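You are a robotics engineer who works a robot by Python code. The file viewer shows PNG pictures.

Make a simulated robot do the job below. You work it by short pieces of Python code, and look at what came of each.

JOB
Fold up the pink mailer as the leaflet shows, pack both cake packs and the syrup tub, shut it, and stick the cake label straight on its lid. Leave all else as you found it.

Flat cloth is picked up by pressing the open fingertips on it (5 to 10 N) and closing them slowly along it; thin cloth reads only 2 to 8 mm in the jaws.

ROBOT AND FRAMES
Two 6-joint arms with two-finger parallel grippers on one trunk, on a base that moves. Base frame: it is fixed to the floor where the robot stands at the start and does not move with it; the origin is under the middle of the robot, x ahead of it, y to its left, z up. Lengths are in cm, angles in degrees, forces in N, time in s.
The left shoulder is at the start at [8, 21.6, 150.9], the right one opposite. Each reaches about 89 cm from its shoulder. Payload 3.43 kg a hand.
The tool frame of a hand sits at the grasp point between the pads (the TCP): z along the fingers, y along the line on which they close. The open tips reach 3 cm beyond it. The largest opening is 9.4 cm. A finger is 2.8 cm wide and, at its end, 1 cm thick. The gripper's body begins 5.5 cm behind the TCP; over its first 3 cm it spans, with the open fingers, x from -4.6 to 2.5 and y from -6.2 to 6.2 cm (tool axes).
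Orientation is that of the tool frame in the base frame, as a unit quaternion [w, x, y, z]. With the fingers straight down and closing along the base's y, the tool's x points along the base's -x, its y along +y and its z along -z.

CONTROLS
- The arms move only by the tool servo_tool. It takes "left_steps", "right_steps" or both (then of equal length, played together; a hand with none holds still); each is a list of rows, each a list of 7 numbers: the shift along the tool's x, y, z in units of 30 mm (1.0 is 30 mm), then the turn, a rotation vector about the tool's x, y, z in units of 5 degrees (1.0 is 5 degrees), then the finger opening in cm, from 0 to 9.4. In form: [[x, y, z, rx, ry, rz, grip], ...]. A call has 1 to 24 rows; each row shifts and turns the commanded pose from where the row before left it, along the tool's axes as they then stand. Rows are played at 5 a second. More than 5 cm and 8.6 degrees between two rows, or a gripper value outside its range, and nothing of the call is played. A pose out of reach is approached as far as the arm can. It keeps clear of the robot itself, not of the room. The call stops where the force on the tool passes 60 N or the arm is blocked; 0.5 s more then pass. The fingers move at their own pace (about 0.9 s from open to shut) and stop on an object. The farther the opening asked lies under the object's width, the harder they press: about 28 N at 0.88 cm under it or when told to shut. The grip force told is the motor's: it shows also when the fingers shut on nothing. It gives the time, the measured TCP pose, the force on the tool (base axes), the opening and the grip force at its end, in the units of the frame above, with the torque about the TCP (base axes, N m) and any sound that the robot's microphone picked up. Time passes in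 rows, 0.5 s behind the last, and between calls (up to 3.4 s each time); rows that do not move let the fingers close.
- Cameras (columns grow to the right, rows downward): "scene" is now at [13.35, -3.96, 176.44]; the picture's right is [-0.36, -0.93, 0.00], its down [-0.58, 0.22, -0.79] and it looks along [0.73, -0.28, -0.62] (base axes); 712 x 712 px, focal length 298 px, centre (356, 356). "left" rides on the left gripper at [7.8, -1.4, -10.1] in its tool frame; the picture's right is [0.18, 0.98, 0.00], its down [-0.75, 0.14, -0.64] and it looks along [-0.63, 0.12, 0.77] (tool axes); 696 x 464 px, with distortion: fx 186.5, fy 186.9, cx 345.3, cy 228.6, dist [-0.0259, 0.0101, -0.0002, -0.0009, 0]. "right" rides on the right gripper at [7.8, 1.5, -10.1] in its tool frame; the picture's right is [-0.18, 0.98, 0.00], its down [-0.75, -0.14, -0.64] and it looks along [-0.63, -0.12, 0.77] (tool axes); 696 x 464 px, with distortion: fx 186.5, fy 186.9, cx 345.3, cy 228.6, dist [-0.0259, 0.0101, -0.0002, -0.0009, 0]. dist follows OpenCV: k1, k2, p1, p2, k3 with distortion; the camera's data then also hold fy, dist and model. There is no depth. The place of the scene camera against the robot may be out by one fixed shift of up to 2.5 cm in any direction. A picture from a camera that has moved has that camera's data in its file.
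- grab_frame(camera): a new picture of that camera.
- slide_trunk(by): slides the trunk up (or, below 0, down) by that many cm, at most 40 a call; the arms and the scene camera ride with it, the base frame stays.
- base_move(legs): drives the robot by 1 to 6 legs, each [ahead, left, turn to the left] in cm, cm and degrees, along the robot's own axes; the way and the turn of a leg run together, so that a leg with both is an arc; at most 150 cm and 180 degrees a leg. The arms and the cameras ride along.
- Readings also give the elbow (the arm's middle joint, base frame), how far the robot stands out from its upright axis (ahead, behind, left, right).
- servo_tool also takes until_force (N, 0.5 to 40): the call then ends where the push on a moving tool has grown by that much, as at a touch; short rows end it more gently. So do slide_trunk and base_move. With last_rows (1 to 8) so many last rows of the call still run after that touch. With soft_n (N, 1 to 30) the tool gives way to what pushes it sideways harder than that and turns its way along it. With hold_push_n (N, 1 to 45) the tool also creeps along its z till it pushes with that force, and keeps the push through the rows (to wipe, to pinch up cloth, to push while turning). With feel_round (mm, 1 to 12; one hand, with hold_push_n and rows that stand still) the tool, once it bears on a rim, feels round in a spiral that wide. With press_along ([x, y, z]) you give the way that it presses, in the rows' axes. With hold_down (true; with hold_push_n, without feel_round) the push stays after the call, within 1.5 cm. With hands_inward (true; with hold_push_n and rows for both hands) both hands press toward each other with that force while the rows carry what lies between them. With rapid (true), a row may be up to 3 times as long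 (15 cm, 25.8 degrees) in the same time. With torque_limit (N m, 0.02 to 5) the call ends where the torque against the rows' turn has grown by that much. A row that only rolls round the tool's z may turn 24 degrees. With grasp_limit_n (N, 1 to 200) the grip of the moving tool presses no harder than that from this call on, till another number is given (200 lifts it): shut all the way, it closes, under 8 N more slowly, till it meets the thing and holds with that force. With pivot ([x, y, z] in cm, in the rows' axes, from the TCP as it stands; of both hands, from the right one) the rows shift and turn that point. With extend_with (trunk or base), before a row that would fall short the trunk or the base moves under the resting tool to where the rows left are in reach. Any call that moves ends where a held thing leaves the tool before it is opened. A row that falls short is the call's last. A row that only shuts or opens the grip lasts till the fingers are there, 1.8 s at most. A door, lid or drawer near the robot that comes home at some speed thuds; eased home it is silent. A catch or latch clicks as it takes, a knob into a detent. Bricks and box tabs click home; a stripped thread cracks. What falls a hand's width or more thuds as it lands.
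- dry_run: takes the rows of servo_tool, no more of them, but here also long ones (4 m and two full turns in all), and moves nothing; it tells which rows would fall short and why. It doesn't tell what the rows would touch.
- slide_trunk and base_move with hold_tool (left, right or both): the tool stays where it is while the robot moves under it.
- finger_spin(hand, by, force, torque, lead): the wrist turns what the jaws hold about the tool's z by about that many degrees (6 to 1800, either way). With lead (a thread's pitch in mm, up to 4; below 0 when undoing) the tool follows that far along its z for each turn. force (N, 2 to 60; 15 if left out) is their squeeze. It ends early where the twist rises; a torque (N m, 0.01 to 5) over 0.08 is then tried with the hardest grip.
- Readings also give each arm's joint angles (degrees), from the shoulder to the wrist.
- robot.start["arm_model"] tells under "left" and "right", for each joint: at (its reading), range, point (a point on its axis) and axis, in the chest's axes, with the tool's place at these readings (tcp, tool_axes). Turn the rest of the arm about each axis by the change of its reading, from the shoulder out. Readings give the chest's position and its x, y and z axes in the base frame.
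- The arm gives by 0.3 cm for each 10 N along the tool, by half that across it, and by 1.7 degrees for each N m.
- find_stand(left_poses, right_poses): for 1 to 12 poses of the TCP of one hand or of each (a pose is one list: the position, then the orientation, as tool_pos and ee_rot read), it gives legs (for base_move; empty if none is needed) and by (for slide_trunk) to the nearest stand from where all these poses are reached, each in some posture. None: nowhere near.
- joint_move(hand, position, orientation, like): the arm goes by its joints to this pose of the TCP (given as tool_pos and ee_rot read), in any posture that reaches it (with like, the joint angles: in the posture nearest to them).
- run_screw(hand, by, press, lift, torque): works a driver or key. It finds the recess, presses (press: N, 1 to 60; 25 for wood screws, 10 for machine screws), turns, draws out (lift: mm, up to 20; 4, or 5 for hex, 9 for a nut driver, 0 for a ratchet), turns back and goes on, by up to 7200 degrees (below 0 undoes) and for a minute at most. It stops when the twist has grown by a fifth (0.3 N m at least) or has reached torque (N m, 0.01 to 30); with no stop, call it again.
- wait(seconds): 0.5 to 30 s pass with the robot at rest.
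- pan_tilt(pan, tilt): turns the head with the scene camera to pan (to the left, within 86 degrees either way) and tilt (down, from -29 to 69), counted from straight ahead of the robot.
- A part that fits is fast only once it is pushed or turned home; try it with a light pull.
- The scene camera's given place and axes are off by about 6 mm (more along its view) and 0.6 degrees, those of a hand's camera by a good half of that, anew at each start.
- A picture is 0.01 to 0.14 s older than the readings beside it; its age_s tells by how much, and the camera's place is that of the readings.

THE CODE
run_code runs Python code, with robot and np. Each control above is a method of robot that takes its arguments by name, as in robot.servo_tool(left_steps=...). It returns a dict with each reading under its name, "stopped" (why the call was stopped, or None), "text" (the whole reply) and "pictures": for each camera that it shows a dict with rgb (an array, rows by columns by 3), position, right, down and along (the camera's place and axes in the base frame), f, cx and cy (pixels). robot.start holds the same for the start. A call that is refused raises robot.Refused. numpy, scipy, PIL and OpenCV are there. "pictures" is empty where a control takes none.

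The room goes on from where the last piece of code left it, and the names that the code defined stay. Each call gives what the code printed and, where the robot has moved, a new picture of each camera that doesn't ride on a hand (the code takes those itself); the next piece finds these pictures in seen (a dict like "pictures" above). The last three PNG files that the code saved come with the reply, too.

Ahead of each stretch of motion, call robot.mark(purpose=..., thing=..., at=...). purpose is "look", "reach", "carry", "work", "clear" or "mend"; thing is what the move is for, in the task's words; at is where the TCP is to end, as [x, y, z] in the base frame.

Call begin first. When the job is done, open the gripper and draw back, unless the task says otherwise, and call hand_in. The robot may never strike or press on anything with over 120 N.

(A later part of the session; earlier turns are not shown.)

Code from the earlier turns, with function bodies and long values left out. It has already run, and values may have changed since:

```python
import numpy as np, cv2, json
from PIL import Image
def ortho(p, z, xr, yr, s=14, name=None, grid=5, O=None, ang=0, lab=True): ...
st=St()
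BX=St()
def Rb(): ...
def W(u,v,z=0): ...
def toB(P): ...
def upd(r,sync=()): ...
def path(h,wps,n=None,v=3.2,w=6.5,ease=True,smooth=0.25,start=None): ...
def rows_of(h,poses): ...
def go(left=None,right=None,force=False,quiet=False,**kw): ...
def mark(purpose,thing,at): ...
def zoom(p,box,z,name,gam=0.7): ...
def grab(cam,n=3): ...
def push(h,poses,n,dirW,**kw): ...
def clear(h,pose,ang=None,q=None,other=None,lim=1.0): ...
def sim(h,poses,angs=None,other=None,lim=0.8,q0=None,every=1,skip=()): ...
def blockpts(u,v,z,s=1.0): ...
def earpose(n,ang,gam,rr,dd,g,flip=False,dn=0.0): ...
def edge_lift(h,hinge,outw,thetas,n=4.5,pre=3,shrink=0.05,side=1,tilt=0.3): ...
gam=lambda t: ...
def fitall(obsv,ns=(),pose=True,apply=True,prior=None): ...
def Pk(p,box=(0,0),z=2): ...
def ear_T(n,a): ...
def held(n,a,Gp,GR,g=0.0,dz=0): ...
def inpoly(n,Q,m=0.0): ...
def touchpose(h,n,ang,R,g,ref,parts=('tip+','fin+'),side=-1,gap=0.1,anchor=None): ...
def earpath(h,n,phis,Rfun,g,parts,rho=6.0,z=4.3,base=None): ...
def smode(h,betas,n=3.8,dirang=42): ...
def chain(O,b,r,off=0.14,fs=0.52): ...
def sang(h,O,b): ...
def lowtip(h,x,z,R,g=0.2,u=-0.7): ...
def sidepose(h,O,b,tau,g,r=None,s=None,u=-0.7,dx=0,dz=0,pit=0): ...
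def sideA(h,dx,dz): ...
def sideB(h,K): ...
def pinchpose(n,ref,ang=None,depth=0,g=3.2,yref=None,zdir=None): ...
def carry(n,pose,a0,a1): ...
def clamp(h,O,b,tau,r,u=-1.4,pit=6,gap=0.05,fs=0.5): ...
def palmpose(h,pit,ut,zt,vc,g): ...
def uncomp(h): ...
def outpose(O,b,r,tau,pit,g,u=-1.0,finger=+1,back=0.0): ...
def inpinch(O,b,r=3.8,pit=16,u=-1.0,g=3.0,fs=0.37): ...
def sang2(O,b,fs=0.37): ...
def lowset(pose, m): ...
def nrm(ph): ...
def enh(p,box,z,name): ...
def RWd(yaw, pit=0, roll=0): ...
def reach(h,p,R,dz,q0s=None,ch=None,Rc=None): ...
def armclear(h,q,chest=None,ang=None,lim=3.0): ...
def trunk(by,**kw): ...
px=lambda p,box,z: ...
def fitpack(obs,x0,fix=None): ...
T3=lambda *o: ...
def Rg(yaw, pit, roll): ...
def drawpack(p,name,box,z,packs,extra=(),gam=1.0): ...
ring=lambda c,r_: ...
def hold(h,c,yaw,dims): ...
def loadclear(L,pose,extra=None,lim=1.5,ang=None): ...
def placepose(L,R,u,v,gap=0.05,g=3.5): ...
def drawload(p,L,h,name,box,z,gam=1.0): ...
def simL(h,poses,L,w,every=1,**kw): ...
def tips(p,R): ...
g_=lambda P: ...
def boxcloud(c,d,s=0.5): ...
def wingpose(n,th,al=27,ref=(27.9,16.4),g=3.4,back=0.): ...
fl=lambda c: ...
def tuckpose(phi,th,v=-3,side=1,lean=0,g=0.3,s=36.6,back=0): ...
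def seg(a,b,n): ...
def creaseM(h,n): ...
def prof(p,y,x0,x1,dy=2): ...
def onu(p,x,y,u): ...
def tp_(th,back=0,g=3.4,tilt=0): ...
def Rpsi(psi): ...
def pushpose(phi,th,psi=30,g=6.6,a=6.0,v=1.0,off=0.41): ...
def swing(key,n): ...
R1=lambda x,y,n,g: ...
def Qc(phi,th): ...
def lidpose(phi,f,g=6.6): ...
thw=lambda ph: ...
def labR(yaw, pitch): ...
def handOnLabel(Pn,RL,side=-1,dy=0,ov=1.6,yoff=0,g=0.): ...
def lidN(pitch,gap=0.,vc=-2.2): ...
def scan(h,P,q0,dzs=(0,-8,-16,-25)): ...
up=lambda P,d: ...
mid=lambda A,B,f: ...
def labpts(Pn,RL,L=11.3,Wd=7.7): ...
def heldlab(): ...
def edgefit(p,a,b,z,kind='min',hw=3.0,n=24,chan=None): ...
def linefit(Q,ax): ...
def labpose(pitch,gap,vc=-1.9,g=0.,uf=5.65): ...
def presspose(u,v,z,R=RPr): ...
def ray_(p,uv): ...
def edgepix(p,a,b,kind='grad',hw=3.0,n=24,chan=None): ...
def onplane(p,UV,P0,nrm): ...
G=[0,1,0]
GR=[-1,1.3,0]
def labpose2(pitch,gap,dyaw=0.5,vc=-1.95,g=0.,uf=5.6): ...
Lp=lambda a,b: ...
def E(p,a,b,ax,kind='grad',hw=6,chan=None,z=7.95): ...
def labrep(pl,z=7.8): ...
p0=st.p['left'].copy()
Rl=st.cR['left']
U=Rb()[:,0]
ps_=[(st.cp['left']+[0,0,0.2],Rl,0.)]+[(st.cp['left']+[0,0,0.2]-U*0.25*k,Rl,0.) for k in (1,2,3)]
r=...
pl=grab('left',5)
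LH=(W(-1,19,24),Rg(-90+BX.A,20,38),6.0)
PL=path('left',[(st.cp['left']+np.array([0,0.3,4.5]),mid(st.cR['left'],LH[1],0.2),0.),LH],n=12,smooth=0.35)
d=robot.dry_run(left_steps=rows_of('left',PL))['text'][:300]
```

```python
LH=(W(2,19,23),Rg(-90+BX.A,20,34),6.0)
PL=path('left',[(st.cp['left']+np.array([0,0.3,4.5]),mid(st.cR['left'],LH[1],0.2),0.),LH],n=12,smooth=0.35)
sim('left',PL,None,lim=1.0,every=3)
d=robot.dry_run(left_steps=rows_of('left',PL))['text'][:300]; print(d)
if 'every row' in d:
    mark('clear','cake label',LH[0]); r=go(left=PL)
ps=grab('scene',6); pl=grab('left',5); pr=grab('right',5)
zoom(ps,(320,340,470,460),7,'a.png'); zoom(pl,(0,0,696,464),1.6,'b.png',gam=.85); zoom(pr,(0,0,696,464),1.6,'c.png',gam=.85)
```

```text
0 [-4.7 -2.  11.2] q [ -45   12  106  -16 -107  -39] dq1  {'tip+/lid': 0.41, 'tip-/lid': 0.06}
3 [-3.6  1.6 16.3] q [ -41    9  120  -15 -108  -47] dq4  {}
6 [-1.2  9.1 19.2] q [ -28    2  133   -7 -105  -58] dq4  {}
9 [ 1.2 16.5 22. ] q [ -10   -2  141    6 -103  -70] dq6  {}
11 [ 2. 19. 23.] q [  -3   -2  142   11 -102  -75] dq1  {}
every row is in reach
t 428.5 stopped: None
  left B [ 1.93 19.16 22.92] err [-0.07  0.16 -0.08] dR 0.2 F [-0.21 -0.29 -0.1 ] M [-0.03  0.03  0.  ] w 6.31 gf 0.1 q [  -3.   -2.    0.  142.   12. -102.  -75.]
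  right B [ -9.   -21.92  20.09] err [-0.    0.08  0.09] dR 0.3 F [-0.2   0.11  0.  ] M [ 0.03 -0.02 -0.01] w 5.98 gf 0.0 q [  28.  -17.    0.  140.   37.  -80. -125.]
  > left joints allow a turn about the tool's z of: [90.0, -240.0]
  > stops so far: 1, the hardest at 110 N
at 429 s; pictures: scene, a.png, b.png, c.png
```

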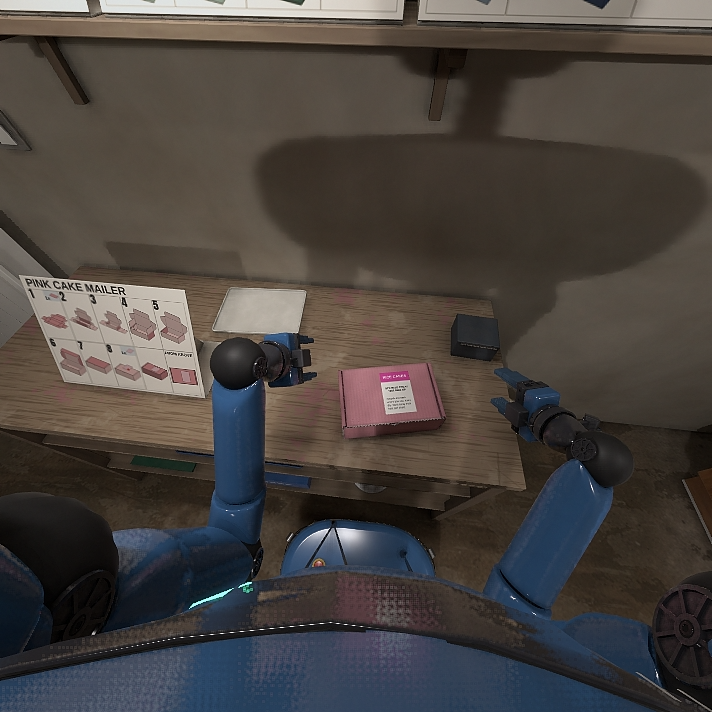

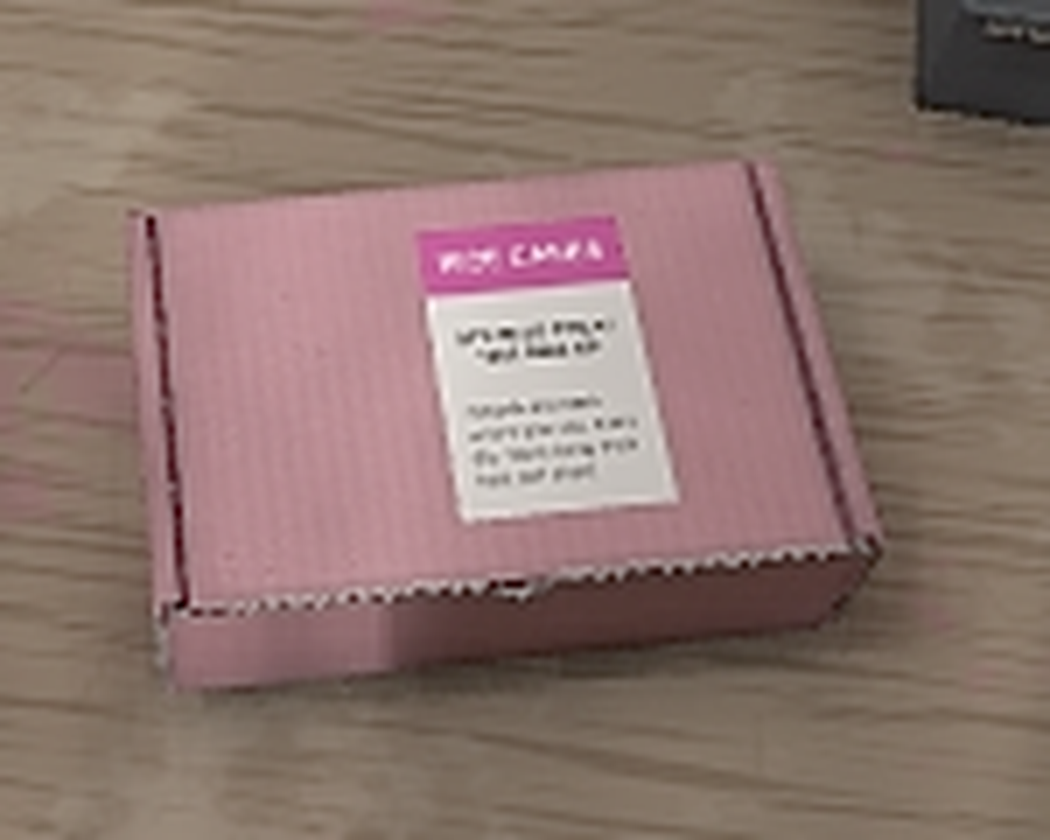

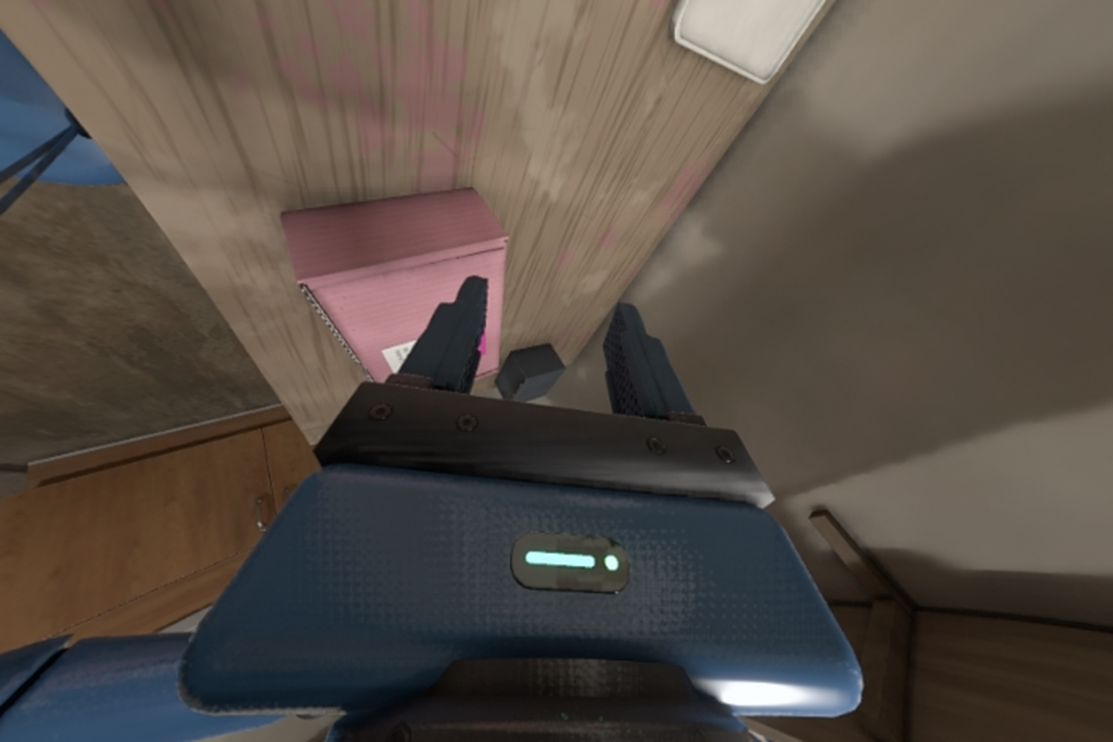

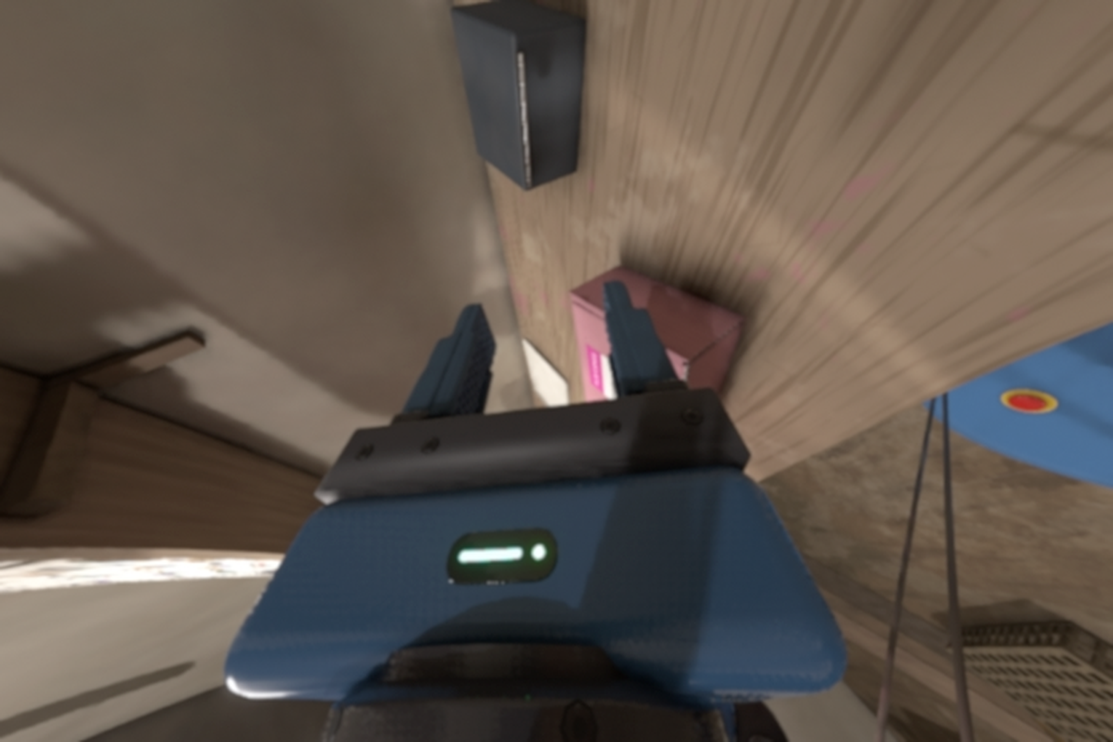

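```python
r=upd(robot.wait(seconds=2))
ps2=grab('scene',6); pl2=grab('left',5)
print('scene change in box area',np.abs(ps2['rgb'][355:440,335:450].astype(float)-ps['rgb'][355:440,335:450]).mean(), 'left',np.abs(pl2['rgb'][110:240,170:320].astype(float)-pl['rgb'][110:240,170:320]).mean())
p=ps2; z=7.8
print('label left',E(p,(-5.3,1.6),(2,1.6),0,chan=GR,hw=3,z=z))
print('label right',E(p,(-5.3,-5.9),(2,-5.9),0,chan=GR,hw=3,z=z))
print('label near',E(p,(-5.9,-5.2),(-5.9,1.0),1,chan=GR,hw=3,z=z))
print('label header',E(p,(2.6,-5.2),(2.6,1.0),1,chan=G,hw=3,z=z))
print('gap right',E(p,(-6.5,-11.4),(6,-11.4),0,kind='min',hw=3,z=z))
print('gap left',E(p,(-6.5,11.3),(6,11.3),0,kind='min',hw=3,z=z))
print('hinge',E(p,(7.3,-10),(7.3,10),1,chan=[1,-1,0],hw=3,z=z))
ortho(p,BX.O[2]+z,(-12,10),(-15,15),s=32,name='a.png',grid=0,O=BX.O[:2],ang=BX.A-0.7)
zoom(pl2,(160,100,340,250),6,'b.png',gam=.85)
s0=robot.start['pictures']['scene']
A_=ortho(s0,85.,(35,95),(-55,70),s=8,grid=10); B_=ortho(p,85.,(35,95),(-55,70),s=8,grid=10)
Image.fromarray(np.vstack([A_,B_])).save('c.png')
```

```text
scene change in box area 0.6765899403239557 left 5.05059829059829
label left (1.66, -0.91, 0.01)
label right (-5.92, -1.14, 0.01)
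label near (-6.11, -0.86, 0.03)
label header (2.6, -0.83, 0.03)
gap right (-11.47, -1.1, 0.01)
gap left (11.32, -0.96, 0.02)
hinge (7.33, -0.84, 0.03)
at 431 s; pictures: scene, a.png, b.png, c.png
```

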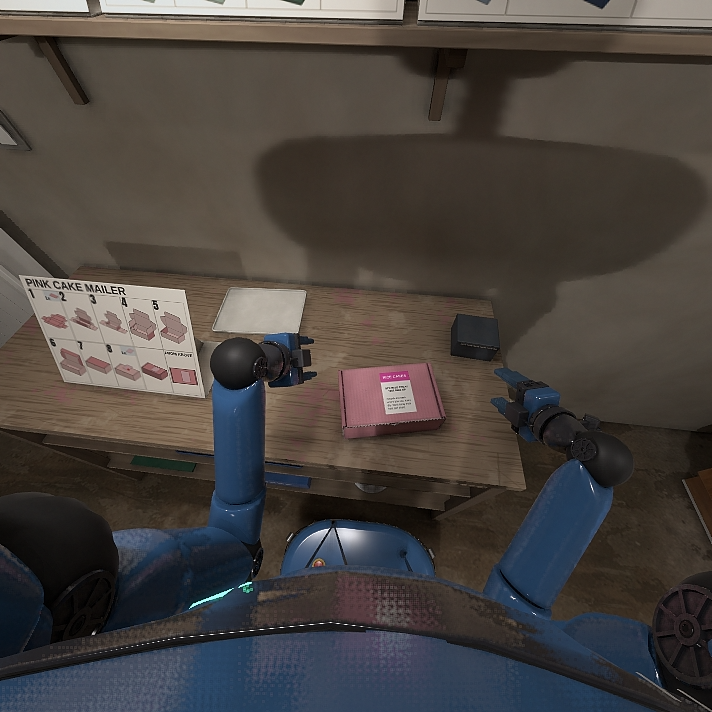

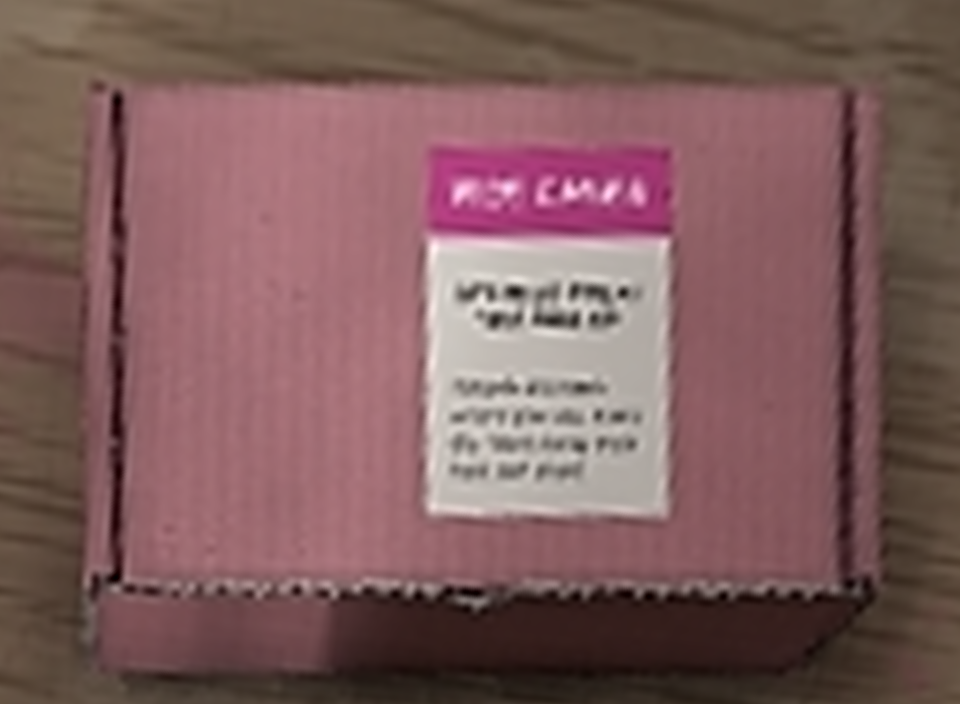

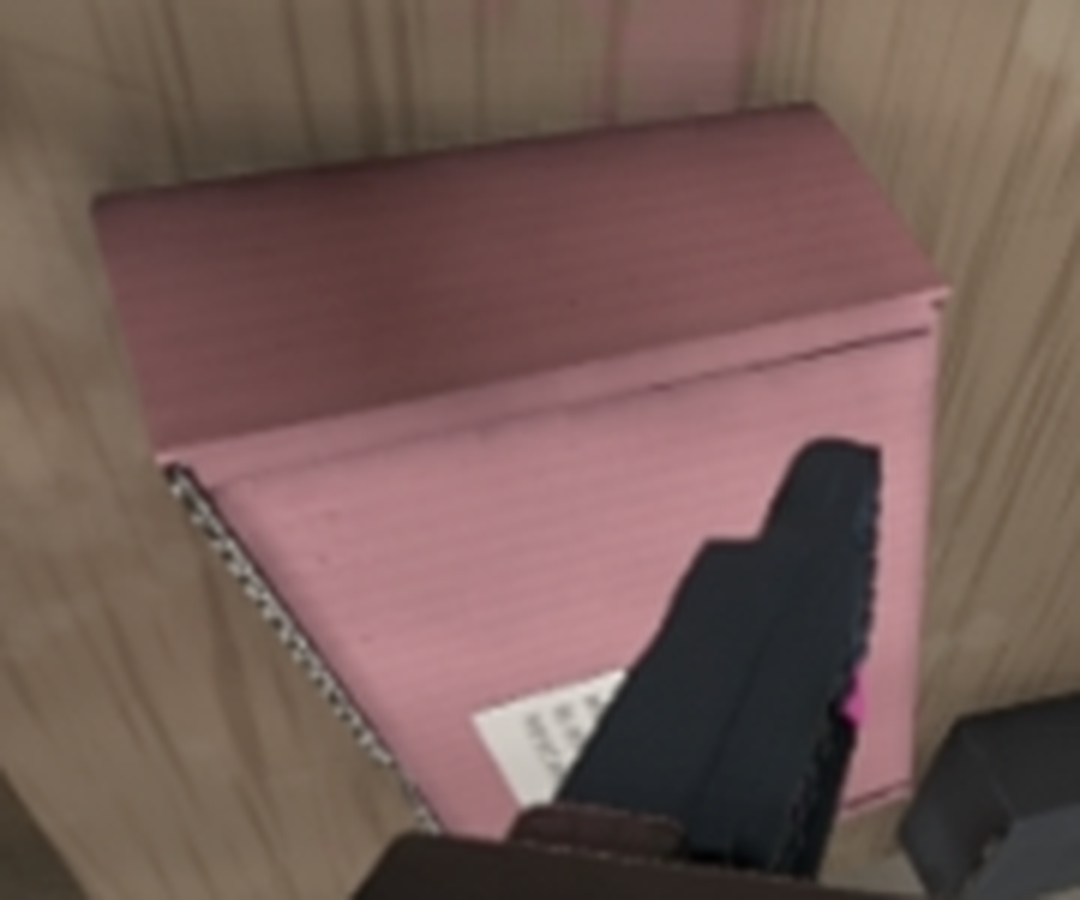

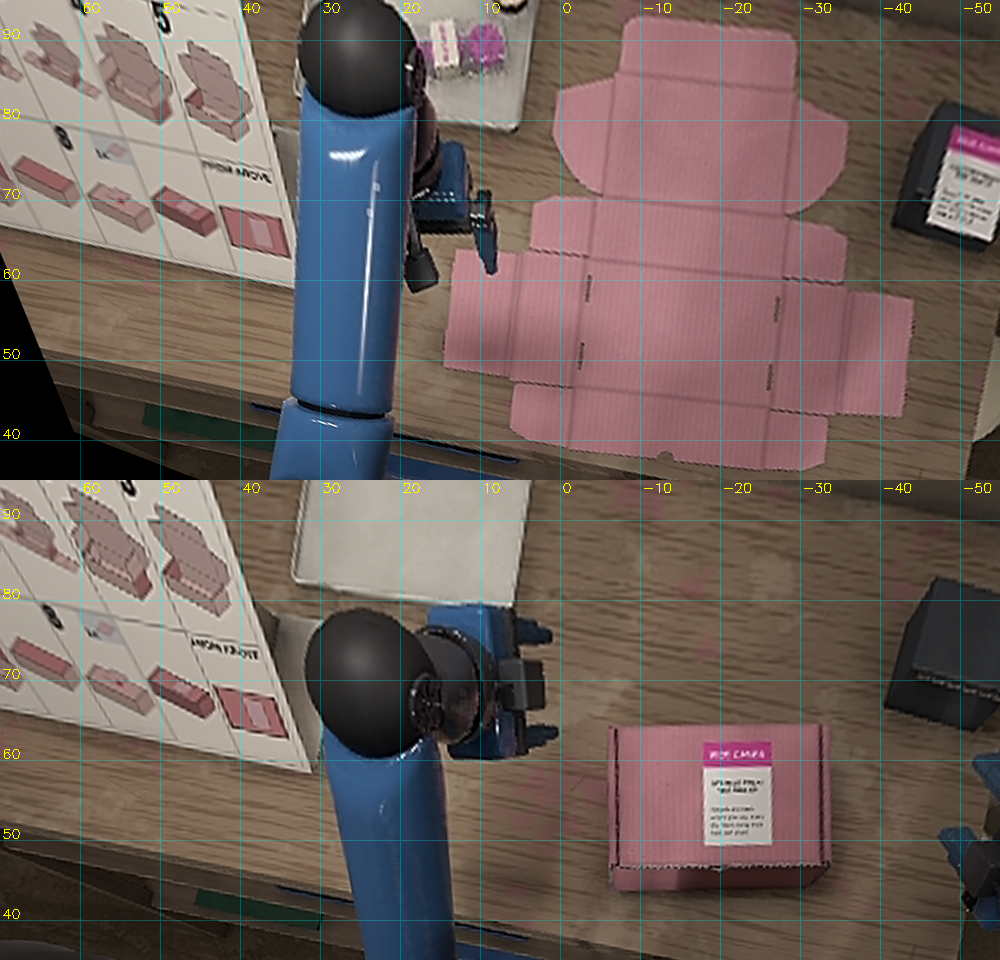

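Request:
hand_in()

```text
Handed in.
```

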